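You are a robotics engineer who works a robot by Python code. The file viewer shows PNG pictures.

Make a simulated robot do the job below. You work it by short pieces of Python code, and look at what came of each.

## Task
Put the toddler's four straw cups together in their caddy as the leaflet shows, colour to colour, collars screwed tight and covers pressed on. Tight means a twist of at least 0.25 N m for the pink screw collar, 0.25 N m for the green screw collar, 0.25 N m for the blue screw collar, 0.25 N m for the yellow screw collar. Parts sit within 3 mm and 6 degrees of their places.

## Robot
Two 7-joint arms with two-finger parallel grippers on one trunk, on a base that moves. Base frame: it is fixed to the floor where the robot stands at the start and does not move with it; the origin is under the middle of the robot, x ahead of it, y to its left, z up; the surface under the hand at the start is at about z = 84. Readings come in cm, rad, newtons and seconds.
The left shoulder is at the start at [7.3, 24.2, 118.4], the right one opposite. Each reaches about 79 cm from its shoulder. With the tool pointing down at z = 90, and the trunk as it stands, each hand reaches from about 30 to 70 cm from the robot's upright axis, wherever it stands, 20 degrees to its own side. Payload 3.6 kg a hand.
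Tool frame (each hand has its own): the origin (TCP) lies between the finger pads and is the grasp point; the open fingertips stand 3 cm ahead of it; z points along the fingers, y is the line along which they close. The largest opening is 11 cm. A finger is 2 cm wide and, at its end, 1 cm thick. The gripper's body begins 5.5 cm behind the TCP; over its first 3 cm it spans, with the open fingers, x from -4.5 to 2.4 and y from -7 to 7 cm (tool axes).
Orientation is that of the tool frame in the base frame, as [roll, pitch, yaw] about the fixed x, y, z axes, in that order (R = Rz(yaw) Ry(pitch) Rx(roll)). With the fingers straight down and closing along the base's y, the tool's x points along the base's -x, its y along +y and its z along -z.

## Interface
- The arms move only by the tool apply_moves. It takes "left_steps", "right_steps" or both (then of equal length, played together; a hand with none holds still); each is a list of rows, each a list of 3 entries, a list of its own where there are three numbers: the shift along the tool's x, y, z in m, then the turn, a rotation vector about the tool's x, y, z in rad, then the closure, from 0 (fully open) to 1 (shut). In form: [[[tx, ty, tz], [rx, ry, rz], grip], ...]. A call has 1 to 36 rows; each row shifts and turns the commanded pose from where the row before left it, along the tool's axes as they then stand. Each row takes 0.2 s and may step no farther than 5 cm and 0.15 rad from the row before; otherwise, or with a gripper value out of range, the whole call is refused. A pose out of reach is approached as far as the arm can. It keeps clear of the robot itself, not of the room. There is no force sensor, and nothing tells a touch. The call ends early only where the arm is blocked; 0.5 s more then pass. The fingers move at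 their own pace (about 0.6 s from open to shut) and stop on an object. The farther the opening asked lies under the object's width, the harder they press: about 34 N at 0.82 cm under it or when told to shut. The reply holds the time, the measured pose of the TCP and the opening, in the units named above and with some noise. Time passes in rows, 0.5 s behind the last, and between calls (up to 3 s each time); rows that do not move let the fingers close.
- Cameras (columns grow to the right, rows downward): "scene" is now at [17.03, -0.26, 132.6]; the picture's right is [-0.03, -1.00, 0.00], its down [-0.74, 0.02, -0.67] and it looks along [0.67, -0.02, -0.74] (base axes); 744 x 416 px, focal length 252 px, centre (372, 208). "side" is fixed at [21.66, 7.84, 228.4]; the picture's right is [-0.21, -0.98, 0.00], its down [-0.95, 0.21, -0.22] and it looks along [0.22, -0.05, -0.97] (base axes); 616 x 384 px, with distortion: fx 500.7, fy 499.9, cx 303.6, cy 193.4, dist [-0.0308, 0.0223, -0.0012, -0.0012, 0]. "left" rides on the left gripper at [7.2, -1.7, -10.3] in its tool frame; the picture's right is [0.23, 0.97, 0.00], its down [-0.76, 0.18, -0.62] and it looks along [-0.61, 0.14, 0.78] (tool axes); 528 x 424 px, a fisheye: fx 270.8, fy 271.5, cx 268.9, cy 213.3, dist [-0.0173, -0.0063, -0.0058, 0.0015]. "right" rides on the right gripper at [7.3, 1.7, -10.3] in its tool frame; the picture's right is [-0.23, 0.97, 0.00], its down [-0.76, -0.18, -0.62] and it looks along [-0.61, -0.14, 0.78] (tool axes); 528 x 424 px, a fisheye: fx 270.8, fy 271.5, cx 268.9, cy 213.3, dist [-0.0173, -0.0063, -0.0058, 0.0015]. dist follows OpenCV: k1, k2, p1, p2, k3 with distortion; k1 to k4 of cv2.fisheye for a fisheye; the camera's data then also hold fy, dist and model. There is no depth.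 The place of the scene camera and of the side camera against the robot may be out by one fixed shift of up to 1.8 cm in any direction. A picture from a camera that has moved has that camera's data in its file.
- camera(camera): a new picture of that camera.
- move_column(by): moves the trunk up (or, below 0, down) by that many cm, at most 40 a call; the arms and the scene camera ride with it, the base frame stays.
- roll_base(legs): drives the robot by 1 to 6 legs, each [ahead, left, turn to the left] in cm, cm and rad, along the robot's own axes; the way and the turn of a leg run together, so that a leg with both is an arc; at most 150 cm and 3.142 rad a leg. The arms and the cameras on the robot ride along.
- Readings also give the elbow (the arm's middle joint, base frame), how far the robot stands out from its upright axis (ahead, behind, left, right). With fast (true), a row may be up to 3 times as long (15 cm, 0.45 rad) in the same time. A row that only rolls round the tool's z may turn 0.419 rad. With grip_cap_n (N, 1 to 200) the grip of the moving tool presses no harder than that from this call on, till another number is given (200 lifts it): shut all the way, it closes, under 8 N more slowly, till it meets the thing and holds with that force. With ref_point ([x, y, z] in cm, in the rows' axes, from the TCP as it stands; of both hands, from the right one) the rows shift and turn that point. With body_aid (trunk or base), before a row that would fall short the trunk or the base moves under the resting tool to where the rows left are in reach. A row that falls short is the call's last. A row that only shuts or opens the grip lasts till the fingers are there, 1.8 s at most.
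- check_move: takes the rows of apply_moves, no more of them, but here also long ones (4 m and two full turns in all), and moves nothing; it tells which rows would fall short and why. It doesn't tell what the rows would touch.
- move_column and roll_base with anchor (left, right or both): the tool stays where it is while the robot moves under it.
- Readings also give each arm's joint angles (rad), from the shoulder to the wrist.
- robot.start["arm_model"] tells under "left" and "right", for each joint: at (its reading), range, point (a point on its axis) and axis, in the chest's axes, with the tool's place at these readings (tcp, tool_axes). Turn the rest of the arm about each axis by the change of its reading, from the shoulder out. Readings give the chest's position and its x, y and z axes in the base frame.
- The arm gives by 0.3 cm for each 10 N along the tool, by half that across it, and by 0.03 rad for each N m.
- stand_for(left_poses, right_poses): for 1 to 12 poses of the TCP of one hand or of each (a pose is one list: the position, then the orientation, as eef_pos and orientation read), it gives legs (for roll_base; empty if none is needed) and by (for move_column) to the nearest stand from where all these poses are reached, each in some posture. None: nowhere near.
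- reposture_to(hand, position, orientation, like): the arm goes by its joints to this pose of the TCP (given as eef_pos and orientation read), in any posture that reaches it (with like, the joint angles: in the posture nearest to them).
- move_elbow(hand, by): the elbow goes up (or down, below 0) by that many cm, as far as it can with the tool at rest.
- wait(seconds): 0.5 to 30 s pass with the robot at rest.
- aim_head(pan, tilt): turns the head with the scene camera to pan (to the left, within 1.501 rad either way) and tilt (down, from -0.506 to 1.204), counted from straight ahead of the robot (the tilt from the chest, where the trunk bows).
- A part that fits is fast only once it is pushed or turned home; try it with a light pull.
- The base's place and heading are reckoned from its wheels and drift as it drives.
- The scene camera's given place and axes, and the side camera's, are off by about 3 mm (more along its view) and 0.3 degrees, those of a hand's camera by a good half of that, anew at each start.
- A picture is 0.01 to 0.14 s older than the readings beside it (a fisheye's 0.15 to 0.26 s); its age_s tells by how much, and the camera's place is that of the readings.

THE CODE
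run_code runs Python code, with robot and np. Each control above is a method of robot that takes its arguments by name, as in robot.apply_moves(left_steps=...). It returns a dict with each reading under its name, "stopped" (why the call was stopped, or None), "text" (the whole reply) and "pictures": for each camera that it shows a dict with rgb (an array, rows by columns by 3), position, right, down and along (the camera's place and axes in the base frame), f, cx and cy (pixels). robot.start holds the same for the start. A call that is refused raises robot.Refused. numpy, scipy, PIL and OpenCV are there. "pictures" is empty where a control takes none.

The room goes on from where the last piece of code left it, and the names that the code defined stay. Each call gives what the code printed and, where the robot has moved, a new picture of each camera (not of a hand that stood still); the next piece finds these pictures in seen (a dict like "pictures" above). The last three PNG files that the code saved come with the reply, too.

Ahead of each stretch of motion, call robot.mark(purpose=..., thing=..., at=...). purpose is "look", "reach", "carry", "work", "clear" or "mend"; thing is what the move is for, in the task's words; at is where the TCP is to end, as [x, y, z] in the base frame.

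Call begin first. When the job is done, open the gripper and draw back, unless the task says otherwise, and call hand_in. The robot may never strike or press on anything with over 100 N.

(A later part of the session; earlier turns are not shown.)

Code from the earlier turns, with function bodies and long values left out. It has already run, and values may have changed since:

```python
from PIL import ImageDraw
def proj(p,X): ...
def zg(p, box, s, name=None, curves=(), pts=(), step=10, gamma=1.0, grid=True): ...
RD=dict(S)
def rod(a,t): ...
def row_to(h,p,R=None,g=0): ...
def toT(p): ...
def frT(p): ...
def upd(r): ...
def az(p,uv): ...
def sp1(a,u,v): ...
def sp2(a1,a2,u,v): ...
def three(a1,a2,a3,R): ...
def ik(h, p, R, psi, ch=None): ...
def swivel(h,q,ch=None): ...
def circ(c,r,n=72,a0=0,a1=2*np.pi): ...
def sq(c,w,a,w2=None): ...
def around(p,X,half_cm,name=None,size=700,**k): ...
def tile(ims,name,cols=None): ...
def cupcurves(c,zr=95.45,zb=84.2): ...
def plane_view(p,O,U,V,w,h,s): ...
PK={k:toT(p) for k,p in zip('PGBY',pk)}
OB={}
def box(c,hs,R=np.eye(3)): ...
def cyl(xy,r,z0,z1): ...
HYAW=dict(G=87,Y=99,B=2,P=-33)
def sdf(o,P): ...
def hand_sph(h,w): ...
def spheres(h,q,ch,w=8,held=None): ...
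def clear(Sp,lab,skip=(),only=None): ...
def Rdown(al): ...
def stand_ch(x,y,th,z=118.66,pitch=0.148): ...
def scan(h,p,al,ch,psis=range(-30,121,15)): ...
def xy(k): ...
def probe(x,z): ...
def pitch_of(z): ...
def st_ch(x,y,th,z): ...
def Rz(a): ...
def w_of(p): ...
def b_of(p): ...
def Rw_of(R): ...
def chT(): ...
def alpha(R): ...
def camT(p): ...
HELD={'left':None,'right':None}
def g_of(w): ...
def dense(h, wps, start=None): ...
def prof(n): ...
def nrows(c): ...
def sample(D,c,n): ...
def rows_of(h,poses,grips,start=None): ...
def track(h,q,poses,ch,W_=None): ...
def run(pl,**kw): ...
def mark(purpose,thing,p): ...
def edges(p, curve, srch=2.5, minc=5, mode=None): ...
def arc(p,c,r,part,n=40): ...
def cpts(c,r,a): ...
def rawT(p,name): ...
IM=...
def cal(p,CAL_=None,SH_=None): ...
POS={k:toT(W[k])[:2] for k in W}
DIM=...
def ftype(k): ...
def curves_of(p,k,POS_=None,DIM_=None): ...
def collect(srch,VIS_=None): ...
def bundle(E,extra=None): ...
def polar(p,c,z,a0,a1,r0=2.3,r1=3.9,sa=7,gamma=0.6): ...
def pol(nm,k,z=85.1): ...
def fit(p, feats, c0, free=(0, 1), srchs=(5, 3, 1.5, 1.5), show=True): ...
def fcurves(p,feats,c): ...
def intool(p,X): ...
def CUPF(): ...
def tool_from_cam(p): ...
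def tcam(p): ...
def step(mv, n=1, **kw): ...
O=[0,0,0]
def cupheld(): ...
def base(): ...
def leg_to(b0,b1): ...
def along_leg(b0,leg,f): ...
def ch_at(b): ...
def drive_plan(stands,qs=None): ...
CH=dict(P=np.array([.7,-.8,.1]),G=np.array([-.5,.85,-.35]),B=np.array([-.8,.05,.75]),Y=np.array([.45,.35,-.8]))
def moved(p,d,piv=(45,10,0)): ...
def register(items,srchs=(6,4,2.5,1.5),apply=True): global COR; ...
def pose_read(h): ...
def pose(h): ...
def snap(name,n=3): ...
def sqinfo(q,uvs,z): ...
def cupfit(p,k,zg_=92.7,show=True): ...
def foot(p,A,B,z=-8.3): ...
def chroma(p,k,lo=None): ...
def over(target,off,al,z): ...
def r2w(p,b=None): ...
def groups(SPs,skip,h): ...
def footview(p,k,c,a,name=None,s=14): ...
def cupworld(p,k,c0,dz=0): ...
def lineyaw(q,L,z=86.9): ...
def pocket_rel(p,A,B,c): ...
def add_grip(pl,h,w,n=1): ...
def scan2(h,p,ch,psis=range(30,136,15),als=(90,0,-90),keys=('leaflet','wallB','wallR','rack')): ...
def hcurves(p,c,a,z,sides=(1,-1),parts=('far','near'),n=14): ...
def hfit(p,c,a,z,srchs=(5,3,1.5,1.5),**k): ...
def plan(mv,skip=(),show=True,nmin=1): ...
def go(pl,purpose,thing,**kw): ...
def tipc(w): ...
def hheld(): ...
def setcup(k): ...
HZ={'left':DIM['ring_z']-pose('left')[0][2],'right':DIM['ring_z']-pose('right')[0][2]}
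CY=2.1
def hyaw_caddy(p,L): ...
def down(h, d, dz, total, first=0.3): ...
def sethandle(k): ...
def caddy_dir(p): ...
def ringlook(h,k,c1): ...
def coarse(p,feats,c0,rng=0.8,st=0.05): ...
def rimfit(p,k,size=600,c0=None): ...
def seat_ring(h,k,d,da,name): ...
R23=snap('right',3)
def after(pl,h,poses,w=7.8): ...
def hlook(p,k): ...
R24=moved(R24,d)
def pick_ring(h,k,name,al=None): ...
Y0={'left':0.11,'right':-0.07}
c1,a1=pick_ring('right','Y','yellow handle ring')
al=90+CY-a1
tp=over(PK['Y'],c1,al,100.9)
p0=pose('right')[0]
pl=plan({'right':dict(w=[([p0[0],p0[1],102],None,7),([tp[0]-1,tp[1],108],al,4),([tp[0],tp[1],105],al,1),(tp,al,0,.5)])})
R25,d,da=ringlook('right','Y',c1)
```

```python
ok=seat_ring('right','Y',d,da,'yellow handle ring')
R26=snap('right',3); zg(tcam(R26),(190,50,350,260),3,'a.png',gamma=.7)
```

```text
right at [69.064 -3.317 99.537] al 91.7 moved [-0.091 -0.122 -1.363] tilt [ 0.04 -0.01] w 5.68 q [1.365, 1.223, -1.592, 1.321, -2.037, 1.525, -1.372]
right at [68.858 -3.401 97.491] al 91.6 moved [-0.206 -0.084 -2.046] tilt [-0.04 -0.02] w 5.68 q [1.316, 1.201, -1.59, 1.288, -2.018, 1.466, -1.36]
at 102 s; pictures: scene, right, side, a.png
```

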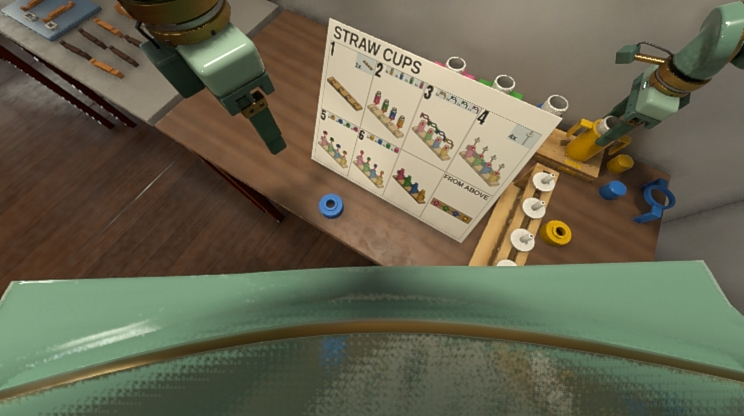

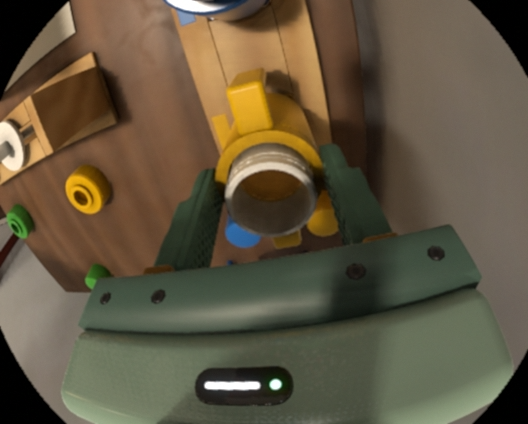

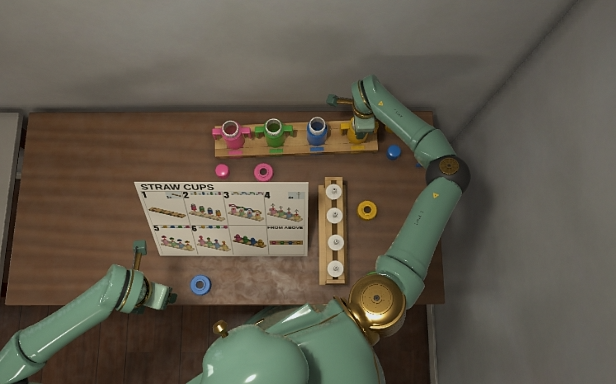

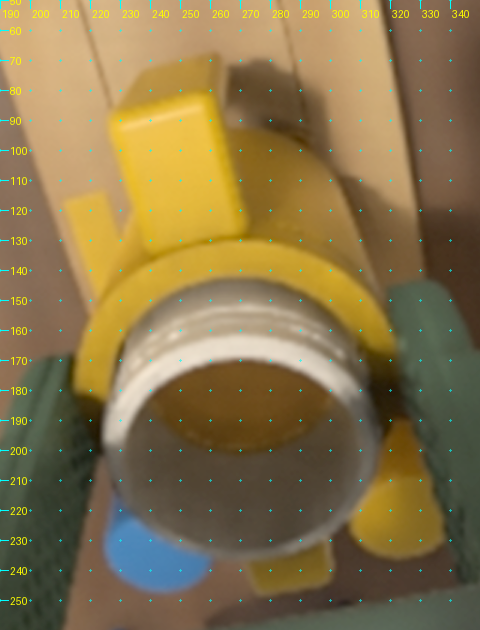

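```python
c_,a_=hlook(R24,'B')
mark('clear','yellow handle ring',list(c_)+[98])
r=step({'right':[(O,O,7.8)]}); HELD['right']=None; sethandle('Y')
R27=snap('right',3)
p0=pose('right')[0]
pl=plan({'right':dict(w=[([p0[0],p0[1],105],None,3,.8),([64.5,-15,104],45,6),(list(c_)+[98],a_)])})
after(pl,'right',[(np.r_[c_,z],Rdown(a_)) for z in np.linspace(98,91,6)])
```

```text
handle [ 64.914 -21.971] yaw 1.0 [(32, 0.0), (40, -0.1), (12, 0.5), (14, 0.1), (2, 2.5), (14, -2.2)]
right at [68.961 -3.331 97.336] al 91.8 moved [ 0.103  0.07  -0.154] tilt [-0.09  0.17] w 7.76 q [1.314, 1.197, -1.592, 1.285, -2.016, 1.464, -1.36]
  right 16 rows (halves): upper:  | hand: wallB 4.1@3, neckY 5.6@1 | finger: cupY 0.8@1, neckY 1.6@1, hY 2.8@1
   q end [ 1.29  1.56 -1.68  1.28 -1.81  1.34 -0.13] margin j5 0.77 sw [79, 84, 81, 77, 71, 68, 68] miss 0.00
  arm to arm 35.6 | check: every row is in reach
  then [ 1.15  1.43 -1.76  1.12 -1.61  1.1  -0.12] margin j3 0.80 sw 57 upper:  | hand: wallB 4.7@6 | finger: hrB 0.7@6, covB 1.4@6, hB 2.7@6
at 103 s; pictures: scene, right, side, a.png
```

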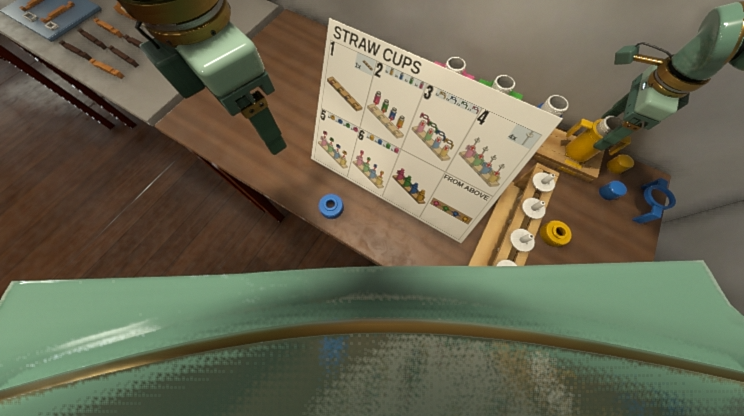

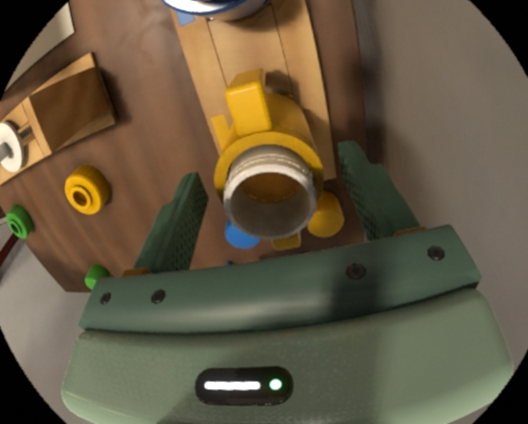

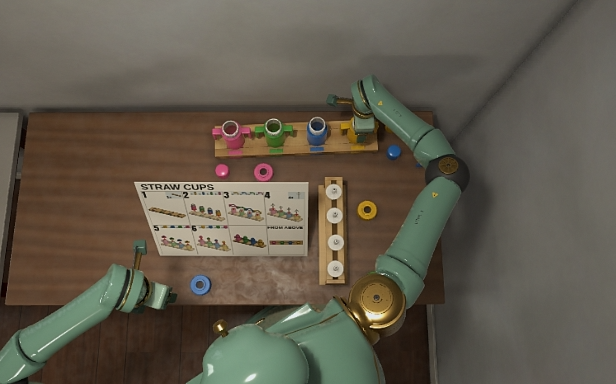

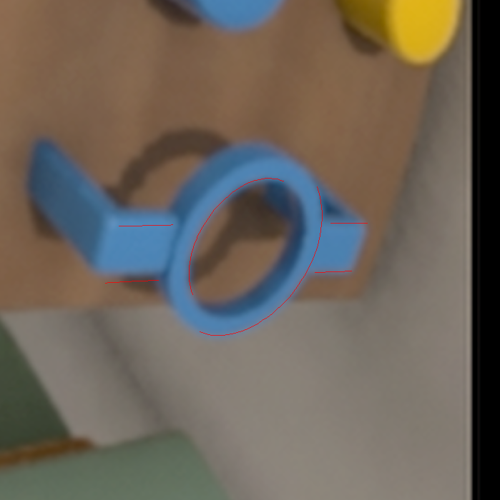

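```python
r=go(pl,'reach','blue handle ring')
R28=snap('right',3); HYAW['B']=-2; c_,a_=hlook(R28,'B')
```

```text
right at [ 64.938 -21.979  97.945] al 1.1 err [ 0.024 -0.009 -0.055] [0.22 0.06 0.11] w 7.76 q [1.211, 1.553, -1.609, 1.271, -1.805, 1.333, -0.136] sw 68
  handle [ 65.119 -22.196] yaw -1.4 [(34, -0.1), (40, -0.0), (14, 0.2), (14, 0.7), (14, -0.2), (10, -0.1)]
at 106 s; pictures: scene, right, side, a.png
```

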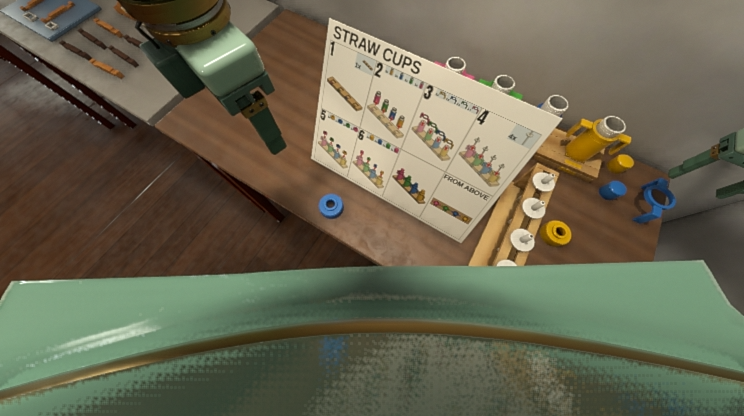

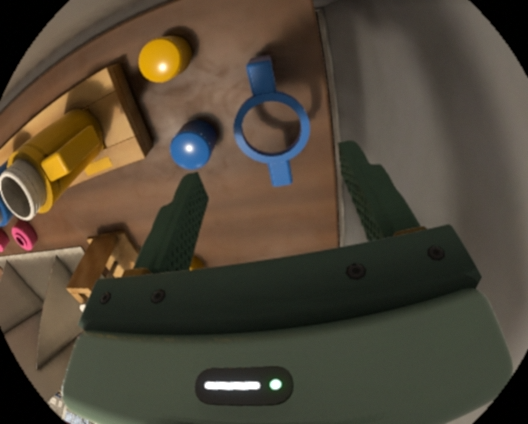

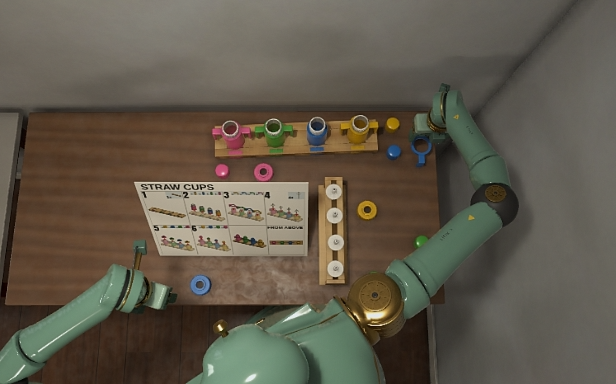

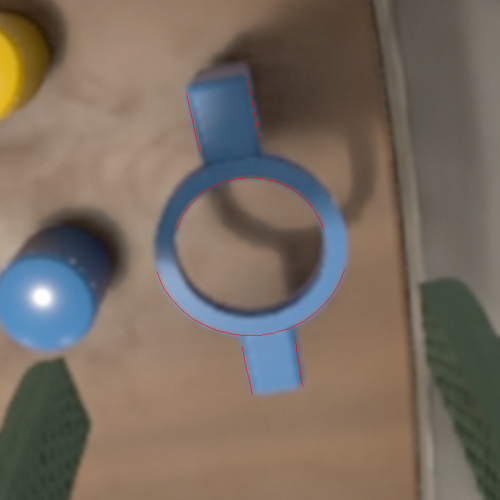

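```python
for k in('hB','hrB'): del OB[k]
c1,a1=pick_ring('right','B','blue handle ring')
al=90+CY-a1; tp=over(PK['B'],c1,al,100.9); p0=pose('right')[0]
pl=plan({'right':dict(w=[([p0[0],p0[1],105],10,7),([66,-3,108],70,6),([tp[0],tp[1],107.5],al,2.5),(tp,al,0,.5)])})
```

```text
right 5 rows (halves): upper:  | hand: wallB 4.5@5 | finger: covB 1.7@10, table 3.9@10, covY 5.3@10
   q end [ 1.08  1.42 -1.68  1.11 -1.62  1.12 -0.1 ] margin j3 0.88 sw [66, 64, 61, 59, 58, 58] miss 0.00
  arm to arm 35.6 | check: every row is in reach
right at [ 65.244 -22.243  91.044] al -1.2 err [ 0.125 -0.047 -0.006] [-0.05  0.01  0.12] w 7.76 q [1.065, 1.419, -1.662, 1.1, -1.625, 1.121, -0.105] sw 59
  handle [-0.075  0.134] yaw 0.2 [(28, -0.2), (39, -0.4), (14, 0.3), (13, 0.7), (13, -0.4), (12, 0.2)]
right at [ 65.207 -21.992  91.109] al -1.3 moved [-0.037  0.251  0.065] tilt [-0.14  0.07] w 5.68 q [1.068, 1.419, -1.66, 1.107, -1.634, 1.124, -0.096]
  handle [-0.109 -0.075] yaw 0.1 [(32, 0.0), (39, -0.1), (14, -0.0), (13, 0.9), (13, -0.7), (10, 0.3)]
  right 19 rows (halves): upper:  | hand: wallB 4.1@9 | finger: neckB 0.9@38, covB 2.7@1, cupB 3.3@38 | held: neckB 0.6@38, table 0.7@1, hG 0.8@37
   q end [ 1.35  0.98 -1.46  1.3  -2.2   1.68 -1.22] margin j5 0.64 sw [60, 74, 83, 87, 90, 90, 89, 89] miss 0.00
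  arm to arm 35.6 | check: every row is in reach
at 109 s; pictures: scene, right, side, a.png
```

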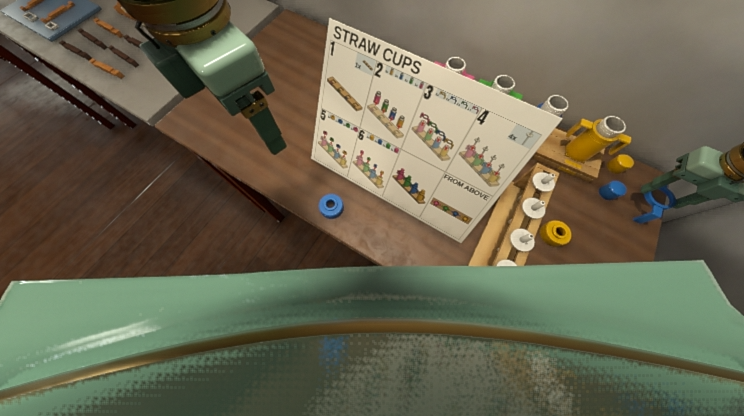

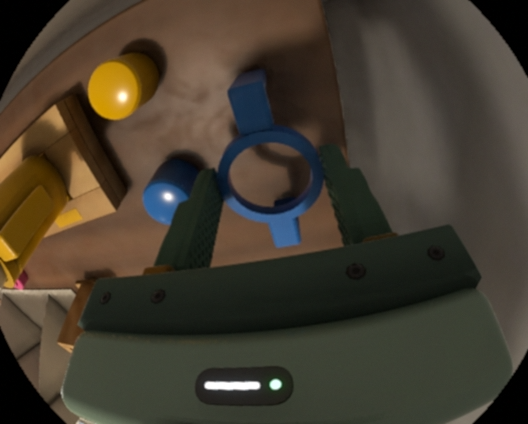

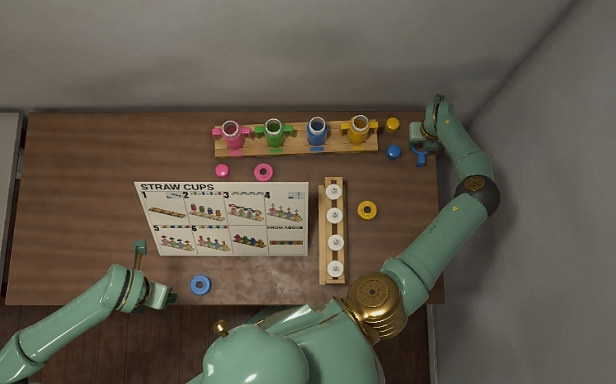

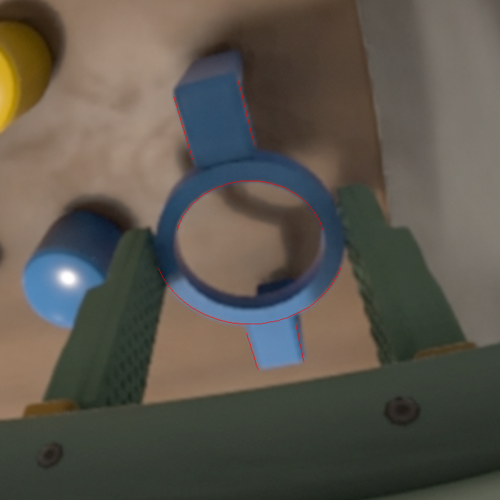

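```python
r=go(pl,'carry','blue handle ring')
R29,d,da=ringlook('right','B',c1)
```

```text
right at [ 68.7     8.676 100.954] al 91.7 err [ 0.089 -0.03   0.054] [ 0.2  -0.09 -0.26] w 5.68 q [1.319, 0.979, -1.429, 1.299, -2.217, 1.684, -1.222] sw 90
  fit [-0.076  0.078  0.   ] [(40, -0.0, 0.2), (2, -0.6, 0.6)]
  handle [-0.121 -0.076] yaw 1.2 [(30, -0.5), (38, -0.3), (4, -1.0), (11, 0.0), (14, 0.0), (7, 0.6)]
  caddy in tool: side 0.10 halfwidth 4.78 dir 0.2  res 0.1
offset [0.045 0.154] turn -1.0
at 113 s; pictures: scene, right, side, a.png
```

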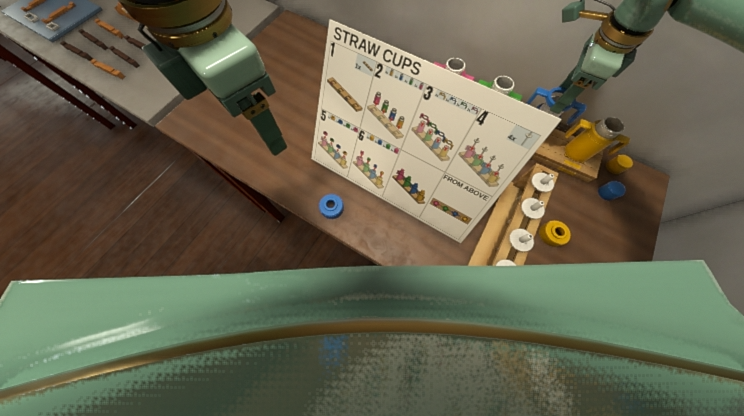

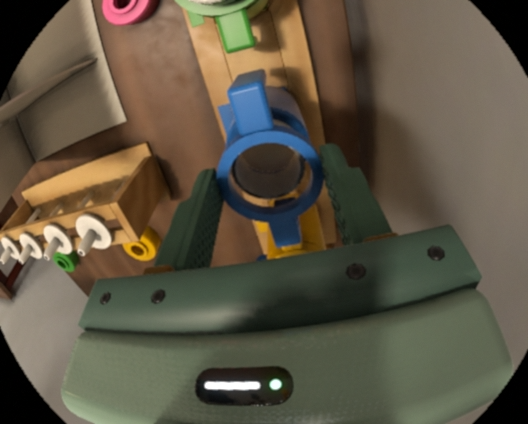

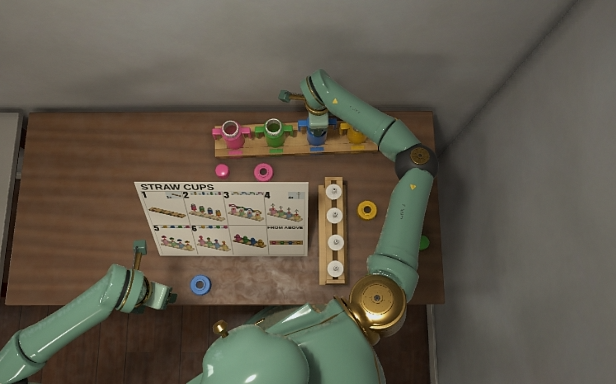

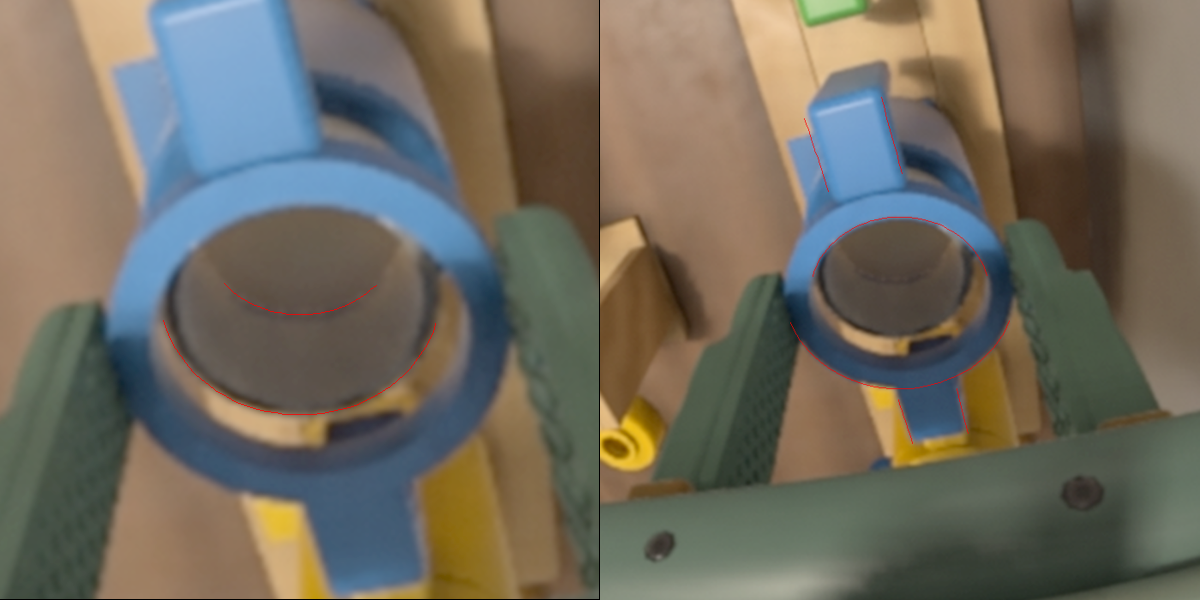

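```python
ok=seat_ring('right','B',d,0.,'blue handle ring')
R30=snap('right',3); zg(tcam(R30),(190,50,350,260),3,'a.png',gamma=.7)
q=cal(IM['L0'])
for k,uv in[('d2',(116,61)),('d3',(106,116.5)),('d4',(101,161))]:
    zs=np.arange(84,93,.05); e=np.linalg.norm(proj(q,np.c_[np.tile(POS[k],(len(zs),1)),zs])-uv,axis=1); print(k,zs[e.argmin()],e.min())
q=cal(IM['R1']); c=np.r_[POS['d2'],0]
around(q,c+[0,0,96],3.5,'b.png',size=500,curves=[circ(c+[0,0,94.93],2.15),circ(c+[0,0,94.93],.55),circ(c+[0,0,97.85],.55)],gamma=1.3,grid=False)
```

```text
right at [68.423  8.514 99.58 ] al 91.7 moved [-0.277 -0.163 -1.374] tilt [ 0.15 -0.12] w 5.68 q [1.288, 0.976, -1.428, 1.293, -2.213, 1.649, -1.208]
right at [68.409  8.604 97.684] al 91.8 moved [-0.014  0.09  -1.896] tilt [ 0.14 -0.02] w 5.68 q [1.253, 0.953, -1.424, 1.257, -2.206, 1.606, -1.203]
d2 85.49999999999991 0.0786501861203939
d3 85.59999999999991 0.15219029550890104
d4 85.7499999999999 0.5037363905924406
at 115 s; pictures: scene, right, side, a.png, b.png
```

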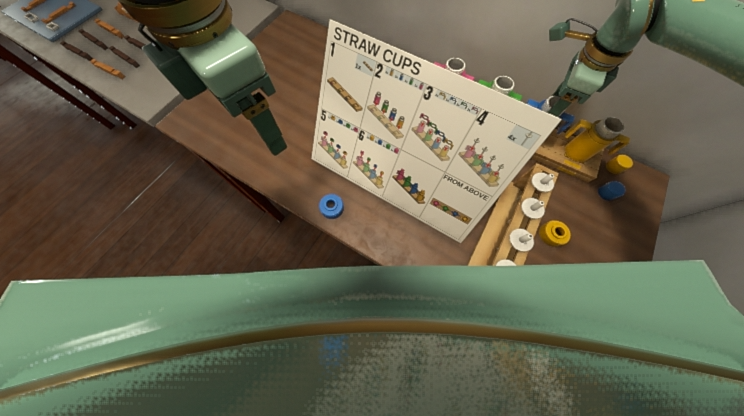

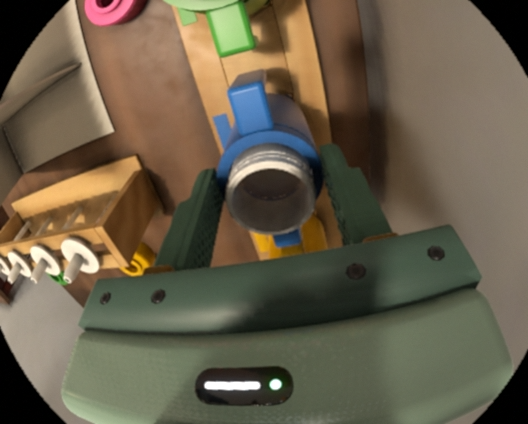

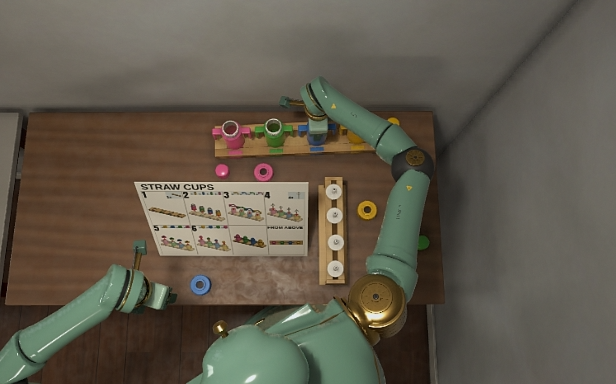

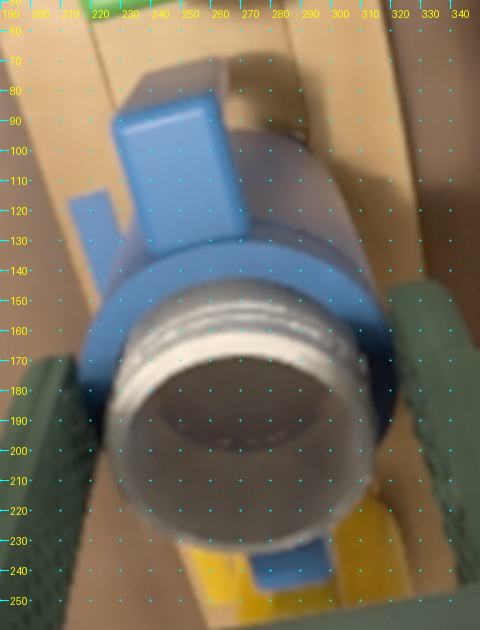

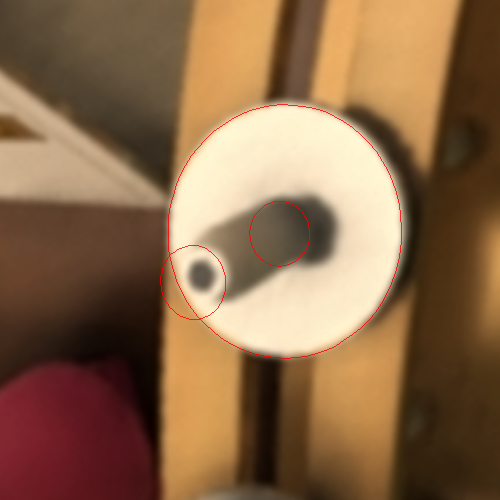

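```python
mark('clear','blue handle ring',list(POS['d4'])+[104])
r=step({'right':[(O,O,7.8)]}); HELD['right']=None; sethandle('B')
R31=snap('right',3); t,R=R31['tool']; c,im=rimfit(R31,'B'); print('cup B at',t+Rz(np.radians(alpha(R)))@c)
for i in '1234': OB['s'+i]=cyl(POS['d'+i],0.6,94,97.7); OB['d'+i]=cyl(POS['d'+i],2.2,94,94.9)
p0=pose('right')[0]; c4=POS['d4']
pl=plan({'right':dict(w=[([p0[0],p0[1],104.5],None,3,.8),([60,-1,106],-10,4),([c4[0]+1,c4[1]-2,106],-80,1.5),(list(c4)+[103.5],-90)],g=3.6,at=.3)})
after(pl,'right',[(np.r_[c4,z],Rdown(-90)) for z in list(np.linspace(103.5,98.2,4))+list(np.linspace(100,112,6))],w=3.6)
```

```text
right at [68.476  8.618 97.517] al 91.8 moved [ 0.066  0.014 -0.167] tilt [0.04 0.09] w 7.75 q [1.251, 0.949, -1.426, 1.251, -2.206, 1.606, -1.204]
  fit [-0.231 -0.038  0.   ] [(36, -0.3, 0.4), (40, 0.2, 0.3)]
cup B at [68.521  8.388 97.517]
  right 28 rows (halves): upper: leaflet 4.9@56 | hand: leaflet 2.4@56, wallB 4.6@3, neckB 5.9@1 | finger: cupB 0.8@1, neckB 1.5@2, hB 2.8@1
   q end [ 1.    1.4  -1.18  2.21 -2.33  1.73  2.41] margin j4 0.31 sw [89, 91, 91, 89, 87, 87, 88] miss 0.00
  arm to arm 35.7 | check: every row is in reach
  then [ 1.19  1.42 -1.08  2.25 -2.26  2.02  2.28] margin j4 0.26 sw 94 upper: leaflet 2.5@4 | hand: leaflet 2.4@4, s4 6.0@4, s3 6.0@4 | finger: d4 0.3@4, rack 1.0@4, s4 1.3@5
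at 116 s; pictures: scene, right, side
```

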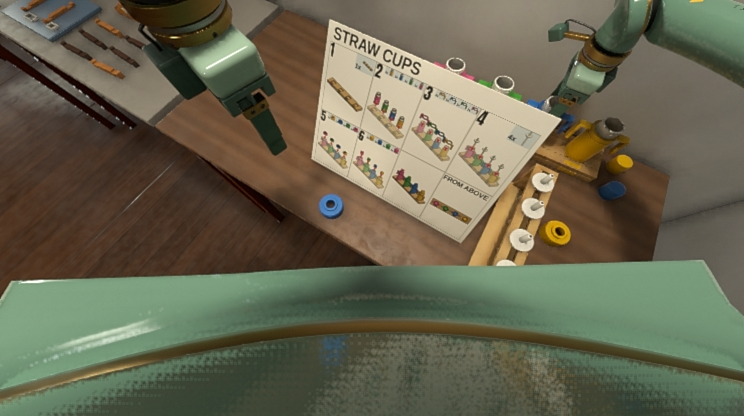

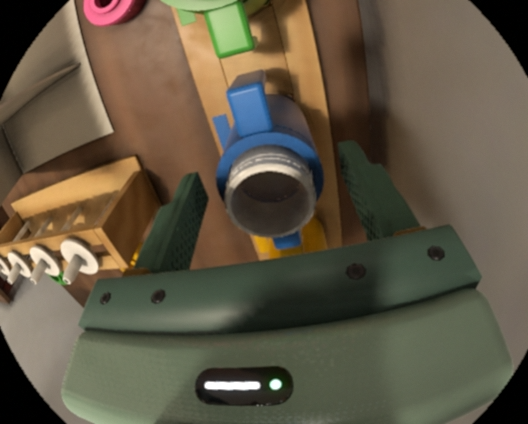

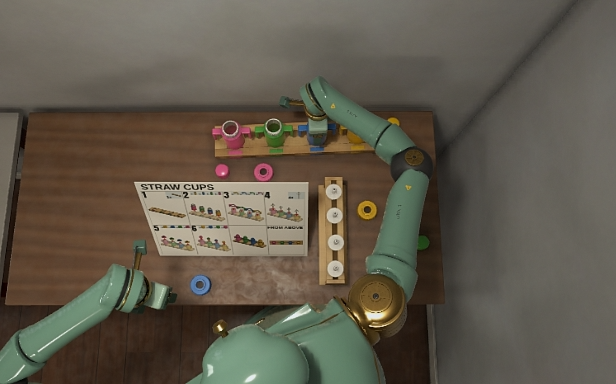

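```python
def draw_model(p,box_,s,hs=('left','right'),qs=None,ch=None):
    im=zg(p,box_,s,grid=False,gamma=.8); d=ImageDraw.Draw(im,'RGBA')
    for h in hs:
        Sp,lab=spheres(h,(qs or {}).get(h,RD[h+'_joint angles']),ch or chT(),RD[h+'_gripper_width'])
        for x in Sp:
            v_=x[:3]-p['position']; D=np.linalg.norm(v_)
            if D<x[3]*1.3 or v_@p['along']<3: continue
            e1=np.cross(v_,[0.3,0.2,1]); e1/=np.linalg.norm(e1); e2=np.cross(v_/D,e1); a=np.linspace(0,2*np.pi,25)[:,None]
            uv=proj(p,x[:3]+x[3]*(np.cos(a)*e1+np.sin(a)*e2)); d.line([((u-box_[0])*s,(w-box_[1])*s) for u,w in uv],fill=(255,0,0,110))
    return im
Sd=cal(snap('side',3)); Cs=cal(snap('scene',3))
tile([draw_model(Sd,(260,60,380,170),6),draw_model(Sd,(70,230,190,340),6),draw_model(Cs,(120,0,300,165),4),draw_model(Cs,(510,0,690,165),4)],'a.png',2)
```

```text
at 116 s; pictures: a.png
```

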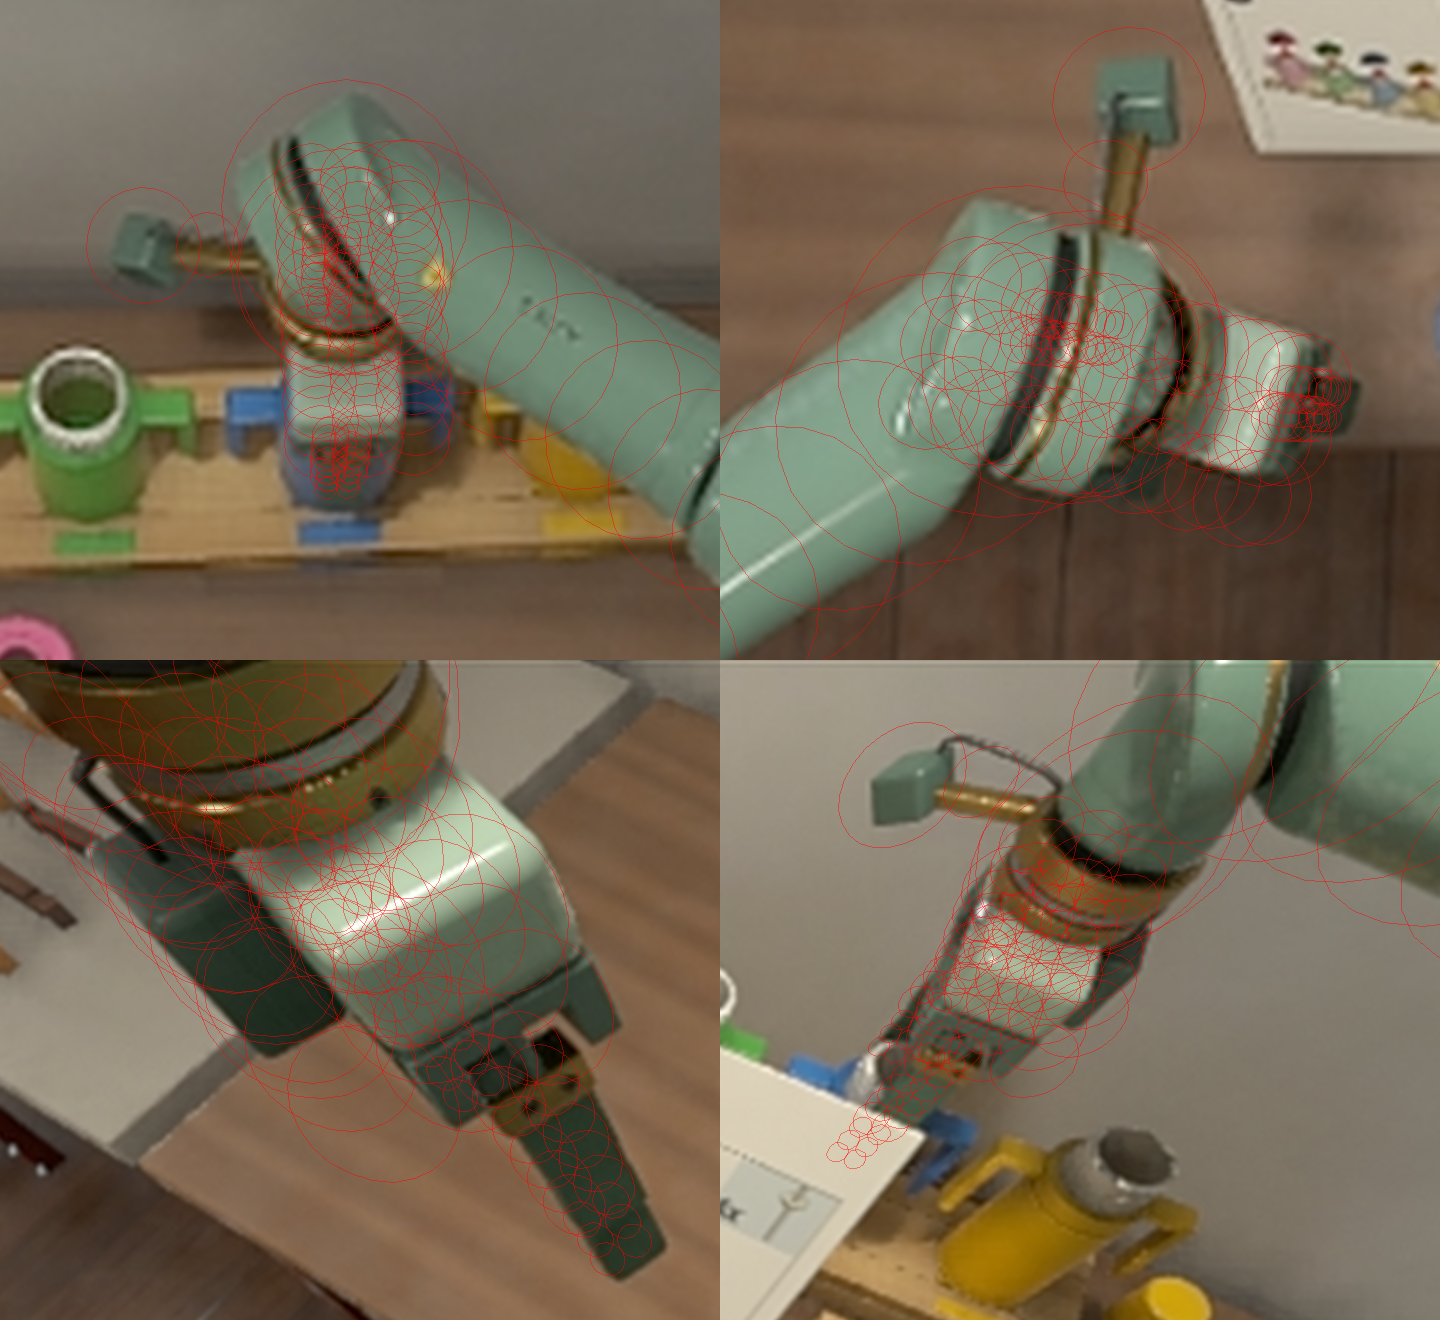

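```python
r=go(pl,'reach','straw for the yellow cup')
R32=snap('right',3)
def dlook(p,k,name='a.png'):
    q=cal(p); F=[(DIM['disc_r'],94.88,'all')]; c=fit(q,F,coarse(q,F,POS[k],rng=.9),srchs=(2,1.5,1.5)); POS[k]=c[:2]
    around(q,c+[0,0,96],3.5,name,size=450,curves=fcurves(q,F,c)+[circ(c+[0,0,97.6],.58)],gamma=1.2,grid=False); return c[:2]
print(POS['d4']); c4=dlook(R32,'d4')
```

```text
right at [ 50.174   4.35  103.406] al -89.9 err [ 0.07   0.068 -0.094] [-0.08 -0.34  0.07] w 3.6 q [0.953, 1.393, -1.133, 2.213, -2.346, 1.749, 2.409] sw 89
[50.103  4.282]
  fit [50.     4.187  0.   ] [(40, -0.1, 0.2)]
at 122 s; pictures: scene, right, side, a.png
```

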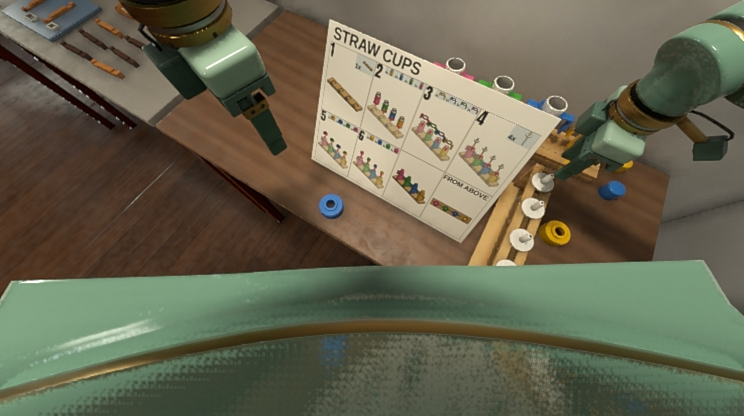

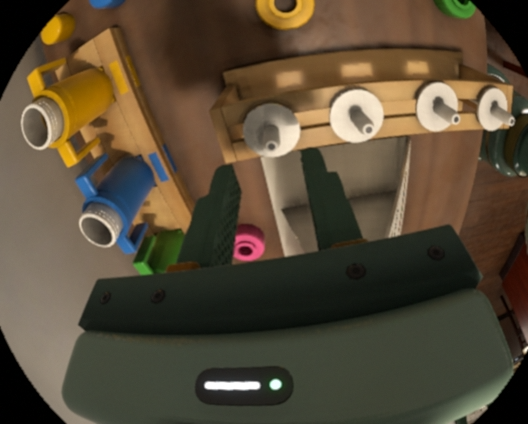

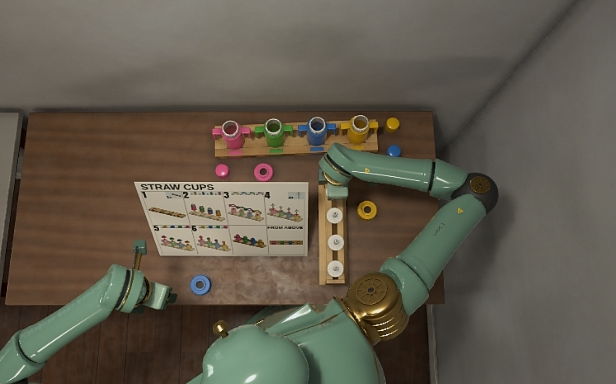

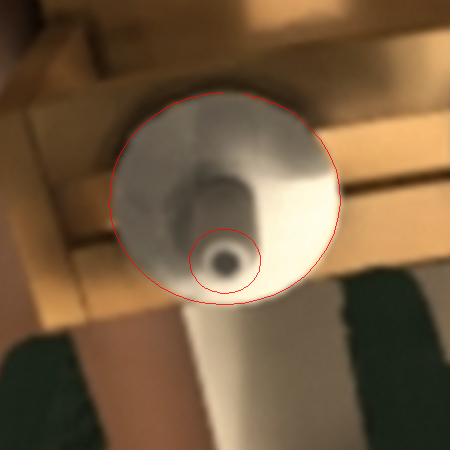

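```python
def sheld(): return np.array([[0,0,z,.6] for z in np.arange(4,12.4,1.)]+[[1.7*np.cos(a),1.7*np.sin(a),3.75,.5] for a in np.arange(10)*np.pi/5])
def dtool(p,z,c0=(0,0),free=(0,1)):
    q=tcam(p); F=[(2.15,z,(-75,75))]; c=fit(q,F,coarse(q,F,c0,rng=.5),srchs=(2,1.5,1.5),free=free); return c,around(q,c+[0,0,z+1],3.5,size=500,curves=fcurves(q,F,c),gamma=1.,grid=False)
def pick_straw(h,i,al,name):
    c=POS['d'+i]; a=np.radians(al); c=c-Y0[h]*np.array([-np.sin(a),np.cos(a)]); del OB['s'+i],OB['d'+i]
    pl=plan({h:dict(w=[(list(c)+[100.5],al,1,.6),(list(c)+[98.3],al,0,.4)])}); go(add_grip(pl,h,0),'reach',name)
    HZ[h]=94.88-pose(h)[0][2]; HELD[h]=sheld(); p=snap(h,3); c,im=dtool(p,HZ[h]); im.save('a.png'); return c
c1=pick_straw('right','4',-90,'straw for the yellow cup')
p0=pose('right')[0]; pY=PK['Y']+[-.15,0,0]; tp=over(pY,c1,-90,102.6)
pl=plan({'right':dict(w=[([p0[0],p0[1],108.5],None,0,.8),([p0[0],p0[1],112.5],None,3.5),([tp[0],tp[1],114],-90,3),(tp,-90,0,.7)])})
```

```text
right 5 rows (halves): upper: leaflet 2.6@10 | hand: leaflet 2.3@2 | finger: rack 1.1@10, d3 1.7@10, s3 2.7@10
   q end [ 0.85  1.35 -1.19  2.14 -2.39  1.6   2.47] margin j4 0.31 sw [88, 87, 86, 86, 85, 85] miss 0.00
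  arm to arm 35.7 | check: every row is in reach
right at [50.065  4.146 98.353] al -89.9 err [-0.004 -0.041  0.053] [0.28 0.01 0.14] w 1.04 q [0.946, 1.37, -1.279, 2.157, -2.363, 1.576, 2.482] sw 84
  fit [ 0.063 -0.044  0.   ] [(38, 0.0, 0.3)]
  right 15 rows (halves): upper: leaflet 2.8@1 | hand: leaflet 2.5@5, wallB 4.1@23 | finger: rack 1.6@1, neckY 2.1@30, d3 3.1@1 | held: cupY -3.4@27, rack -3.1@6, neckY -2.3@26
   q end [ 1.12  1.23 -1.15  1.36 -2.27  1.77  1.7 ] margin j4 0.26 sw [84, 89, 95, 99, 93, 92] miss 0.00
  arm to arm 35.5 | check: every row is in reach
at 124 s; pictures: scene, right, side, a.png
```

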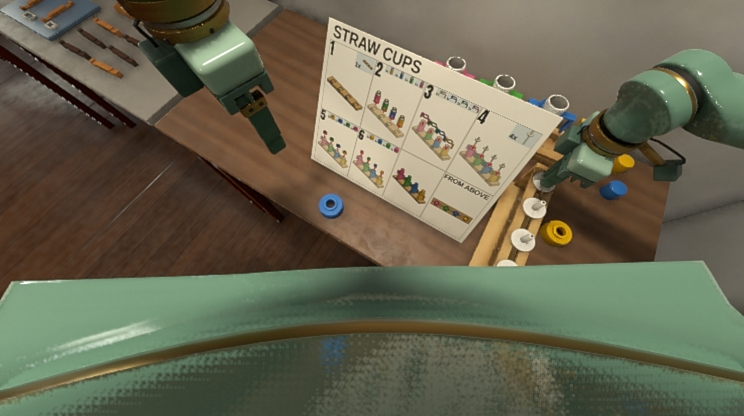

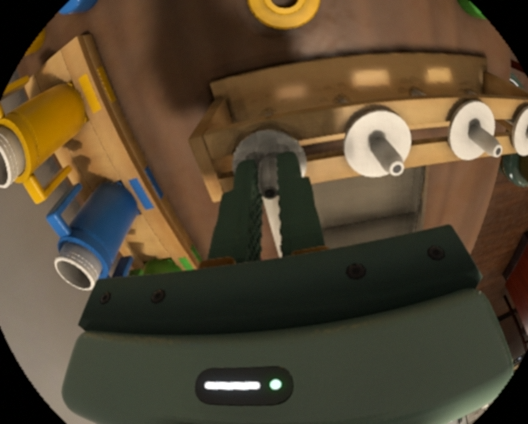

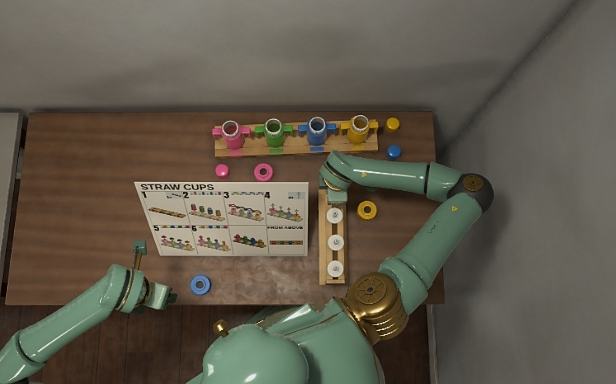

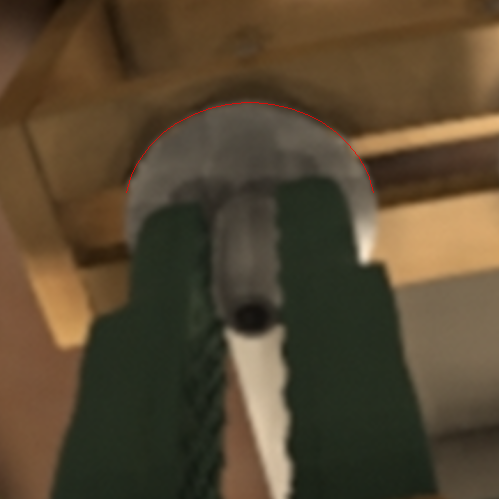

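```python
tp=over(pY,c1,-90,104.4)
pl=plan({'right':dict(w=[([p0[0],p0[1],108.5],None,0,.8),([p0[0],p0[1],112.5],None,3.5),([tp[0],tp[1],114],-90,3),(tp,-90,0,.7)])},show=False)
r=go(pl,'carry','straw for the yellow cup')
R33=snap('right',4); t,R=R33['tool']; qq=tcam(R33); zr=97.6-t[2]; cc=(pY-t)@Rz(np.radians(alpha(R))); cc[2]=0
zg(qq,(205,70,335,200),7,'a.png',curves=[circ(cc+[0,0,zr],1.83),circ(cc+[0,0,zr],2.15),circ(c1+[0,0,HZ['right']],2.15),circ(cc+[0,0,zr-1.84],2.87)],gamma=.8)
```

```text
right at [ 68.877  -3.266 104.407] al -89.9 err [-0.146  0.071  0.007] [-0.29  0.14  0.12] w 1.06 q [1.18, 1.244, -1.18, 1.384, -2.279, 1.826, 1.682] sw 93
at 127 s; pictures: scene, right, side, a.png
```

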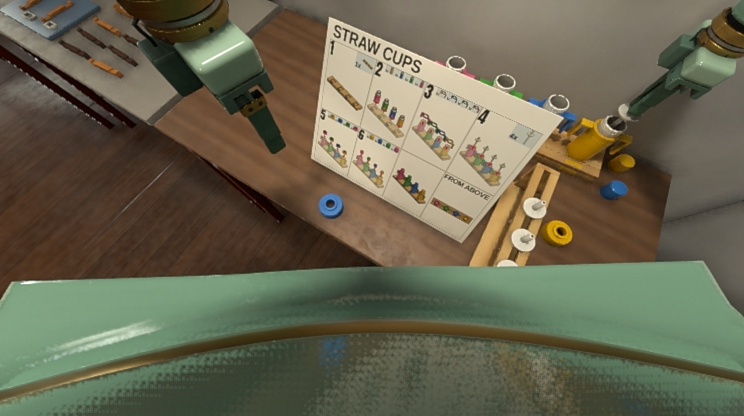

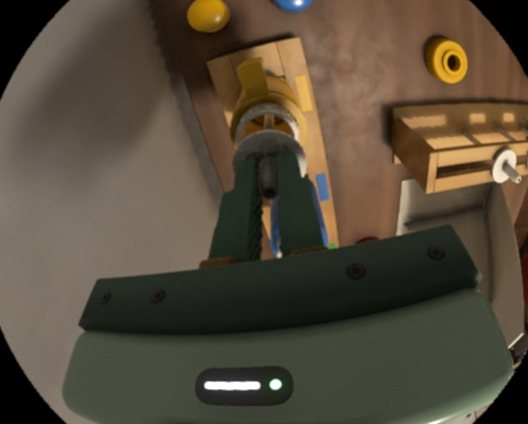

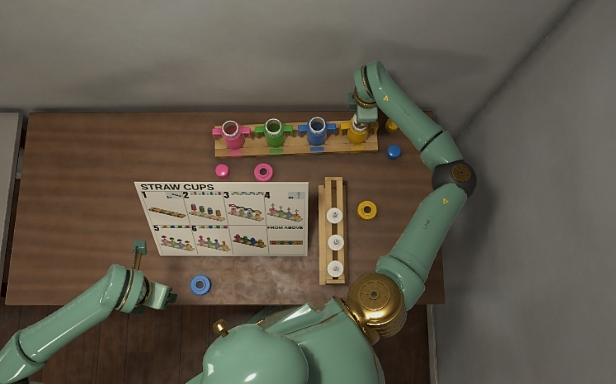

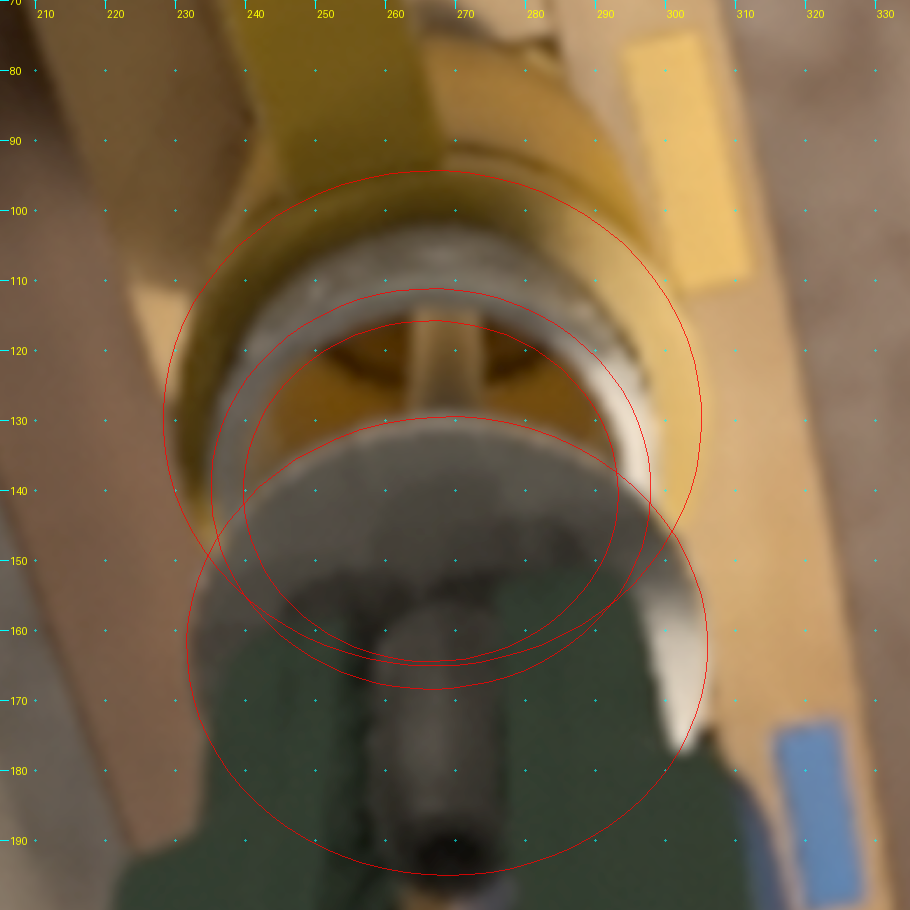

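```python
def strawlook(p,k,c0=None):
    h=p['name']; t,R=p['tool']; qq=tcam(p); zr=97.6-t[2]; cc=(PK[k]-t)@Rz(np.radians(alpha(R)))
    F=[(1.83,zr,(-60,60)),(2.24,zr-1.84,(-75,75))]; c=fit(qq,F,coarse(qq,F,cc[:2],rng=.7),srchs=(2,1.5,1.5))
    c_r=fit(qq,F[:1],c,srchs=(1.5,1.5))
    G=[(2.10,HZ[h]-.25,(-80,80))]; e=fit(qq,G,coarse(qq,G,(0,Y0[h]),rng=.4),srchs=(2,1.5,1.5))
    T=[(0.22,HZ[h]+2.72,'all')]; tt=fit(qq,T,coarse(qq,T,e[:2],rng=.3,st=.03),srchs=(1.5,1.5))
    zg(qq,(205,80,335,210),5,'a.png',curves=fcurves(qq,F,c)+fcurves(qq,G,e)+fcurves(qq,T,tt),gamma=.8,grid=False)
    print('rim',c[:2],c_r[:2],'disc',e[:2],'spout',tt[:2]); return (c[:2]+c_r[:2])/2,e[:2],tt[:2]
cr,ce,ct=strawlook(R33,'Y')
q=cal(R32); Cs=cal(snap('scene',6)); zg(Cs,(590,90,650,150),10,'b.png',gamma=.8,grid=False)
for nm,p,k in[('R32',R32,'d3'),('R32',R32,'d4'),('R1',IM['R1'],'d2')]:
    q=cal(p)
    for r_,th in[(2.15,0),(2.1,.25),(2.08,.35)]:
        c=fit(q,[(r_,94.88,'far'),(r_,94.88-th,'near')],POS[k],free=(0,1),srchs=(2,1.5,1.5))
```

```text
fit [0.218 0.033 0.   ] [(37, 0.1, 0.1), (30, -0.7, 0.7)]
  fit [0.231 0.039 0.   ] [(37, 0.0, 0.1)]
  fit [ 0.067 -0.054  0.   ] [(36, 0.0, 0.1)]
  fit [-0.031 -0.04   0.   ] [(19, 0.1, 0.1)]
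rim [0.218 0.033] [0.231 0.039] disc [ 0.067 -0.054] spout [-0.031 -0.04 ]
  fit [43.473  4.214  0.   ] [(40, -0.2, 0.3), (40, -0.2, 0.2)]
  fit [43.445  4.241  0.   ] [(40, 0.0, 0.1), (40, 0.0, 0.1)]
  fit [43.432  4.251  0.   ] [(40, 0.1, 0.1), (40, 0.1, 0.1)]
  fit [49.997  4.186  0.   ] [(40, -0.0, 0.2), (39, -0.1, 0.3)]
  fit [50.006  4.211  0.   ] [(39, 0.4, 0.4), (39, 0.3, 0.3)]
  fit [50.008  4.216  0.   ] [(39, 0.5, 0.5), (39, 0.3, 0.3)]
  fit [36.345  3.902  0.   ] [(37, 0.2, 0.2), (40, 0.2, 0.2)]
  fit [36.308  3.932  0.   ] [(37, 0.4, 0.4), (40, 0.2, 0.2)]
  fit [36.288  3.94   0.   ] [(36, 0.4, 0.4), (38, 0.2, 0.2)]
at 127 s; pictures: a.png, b.png
```

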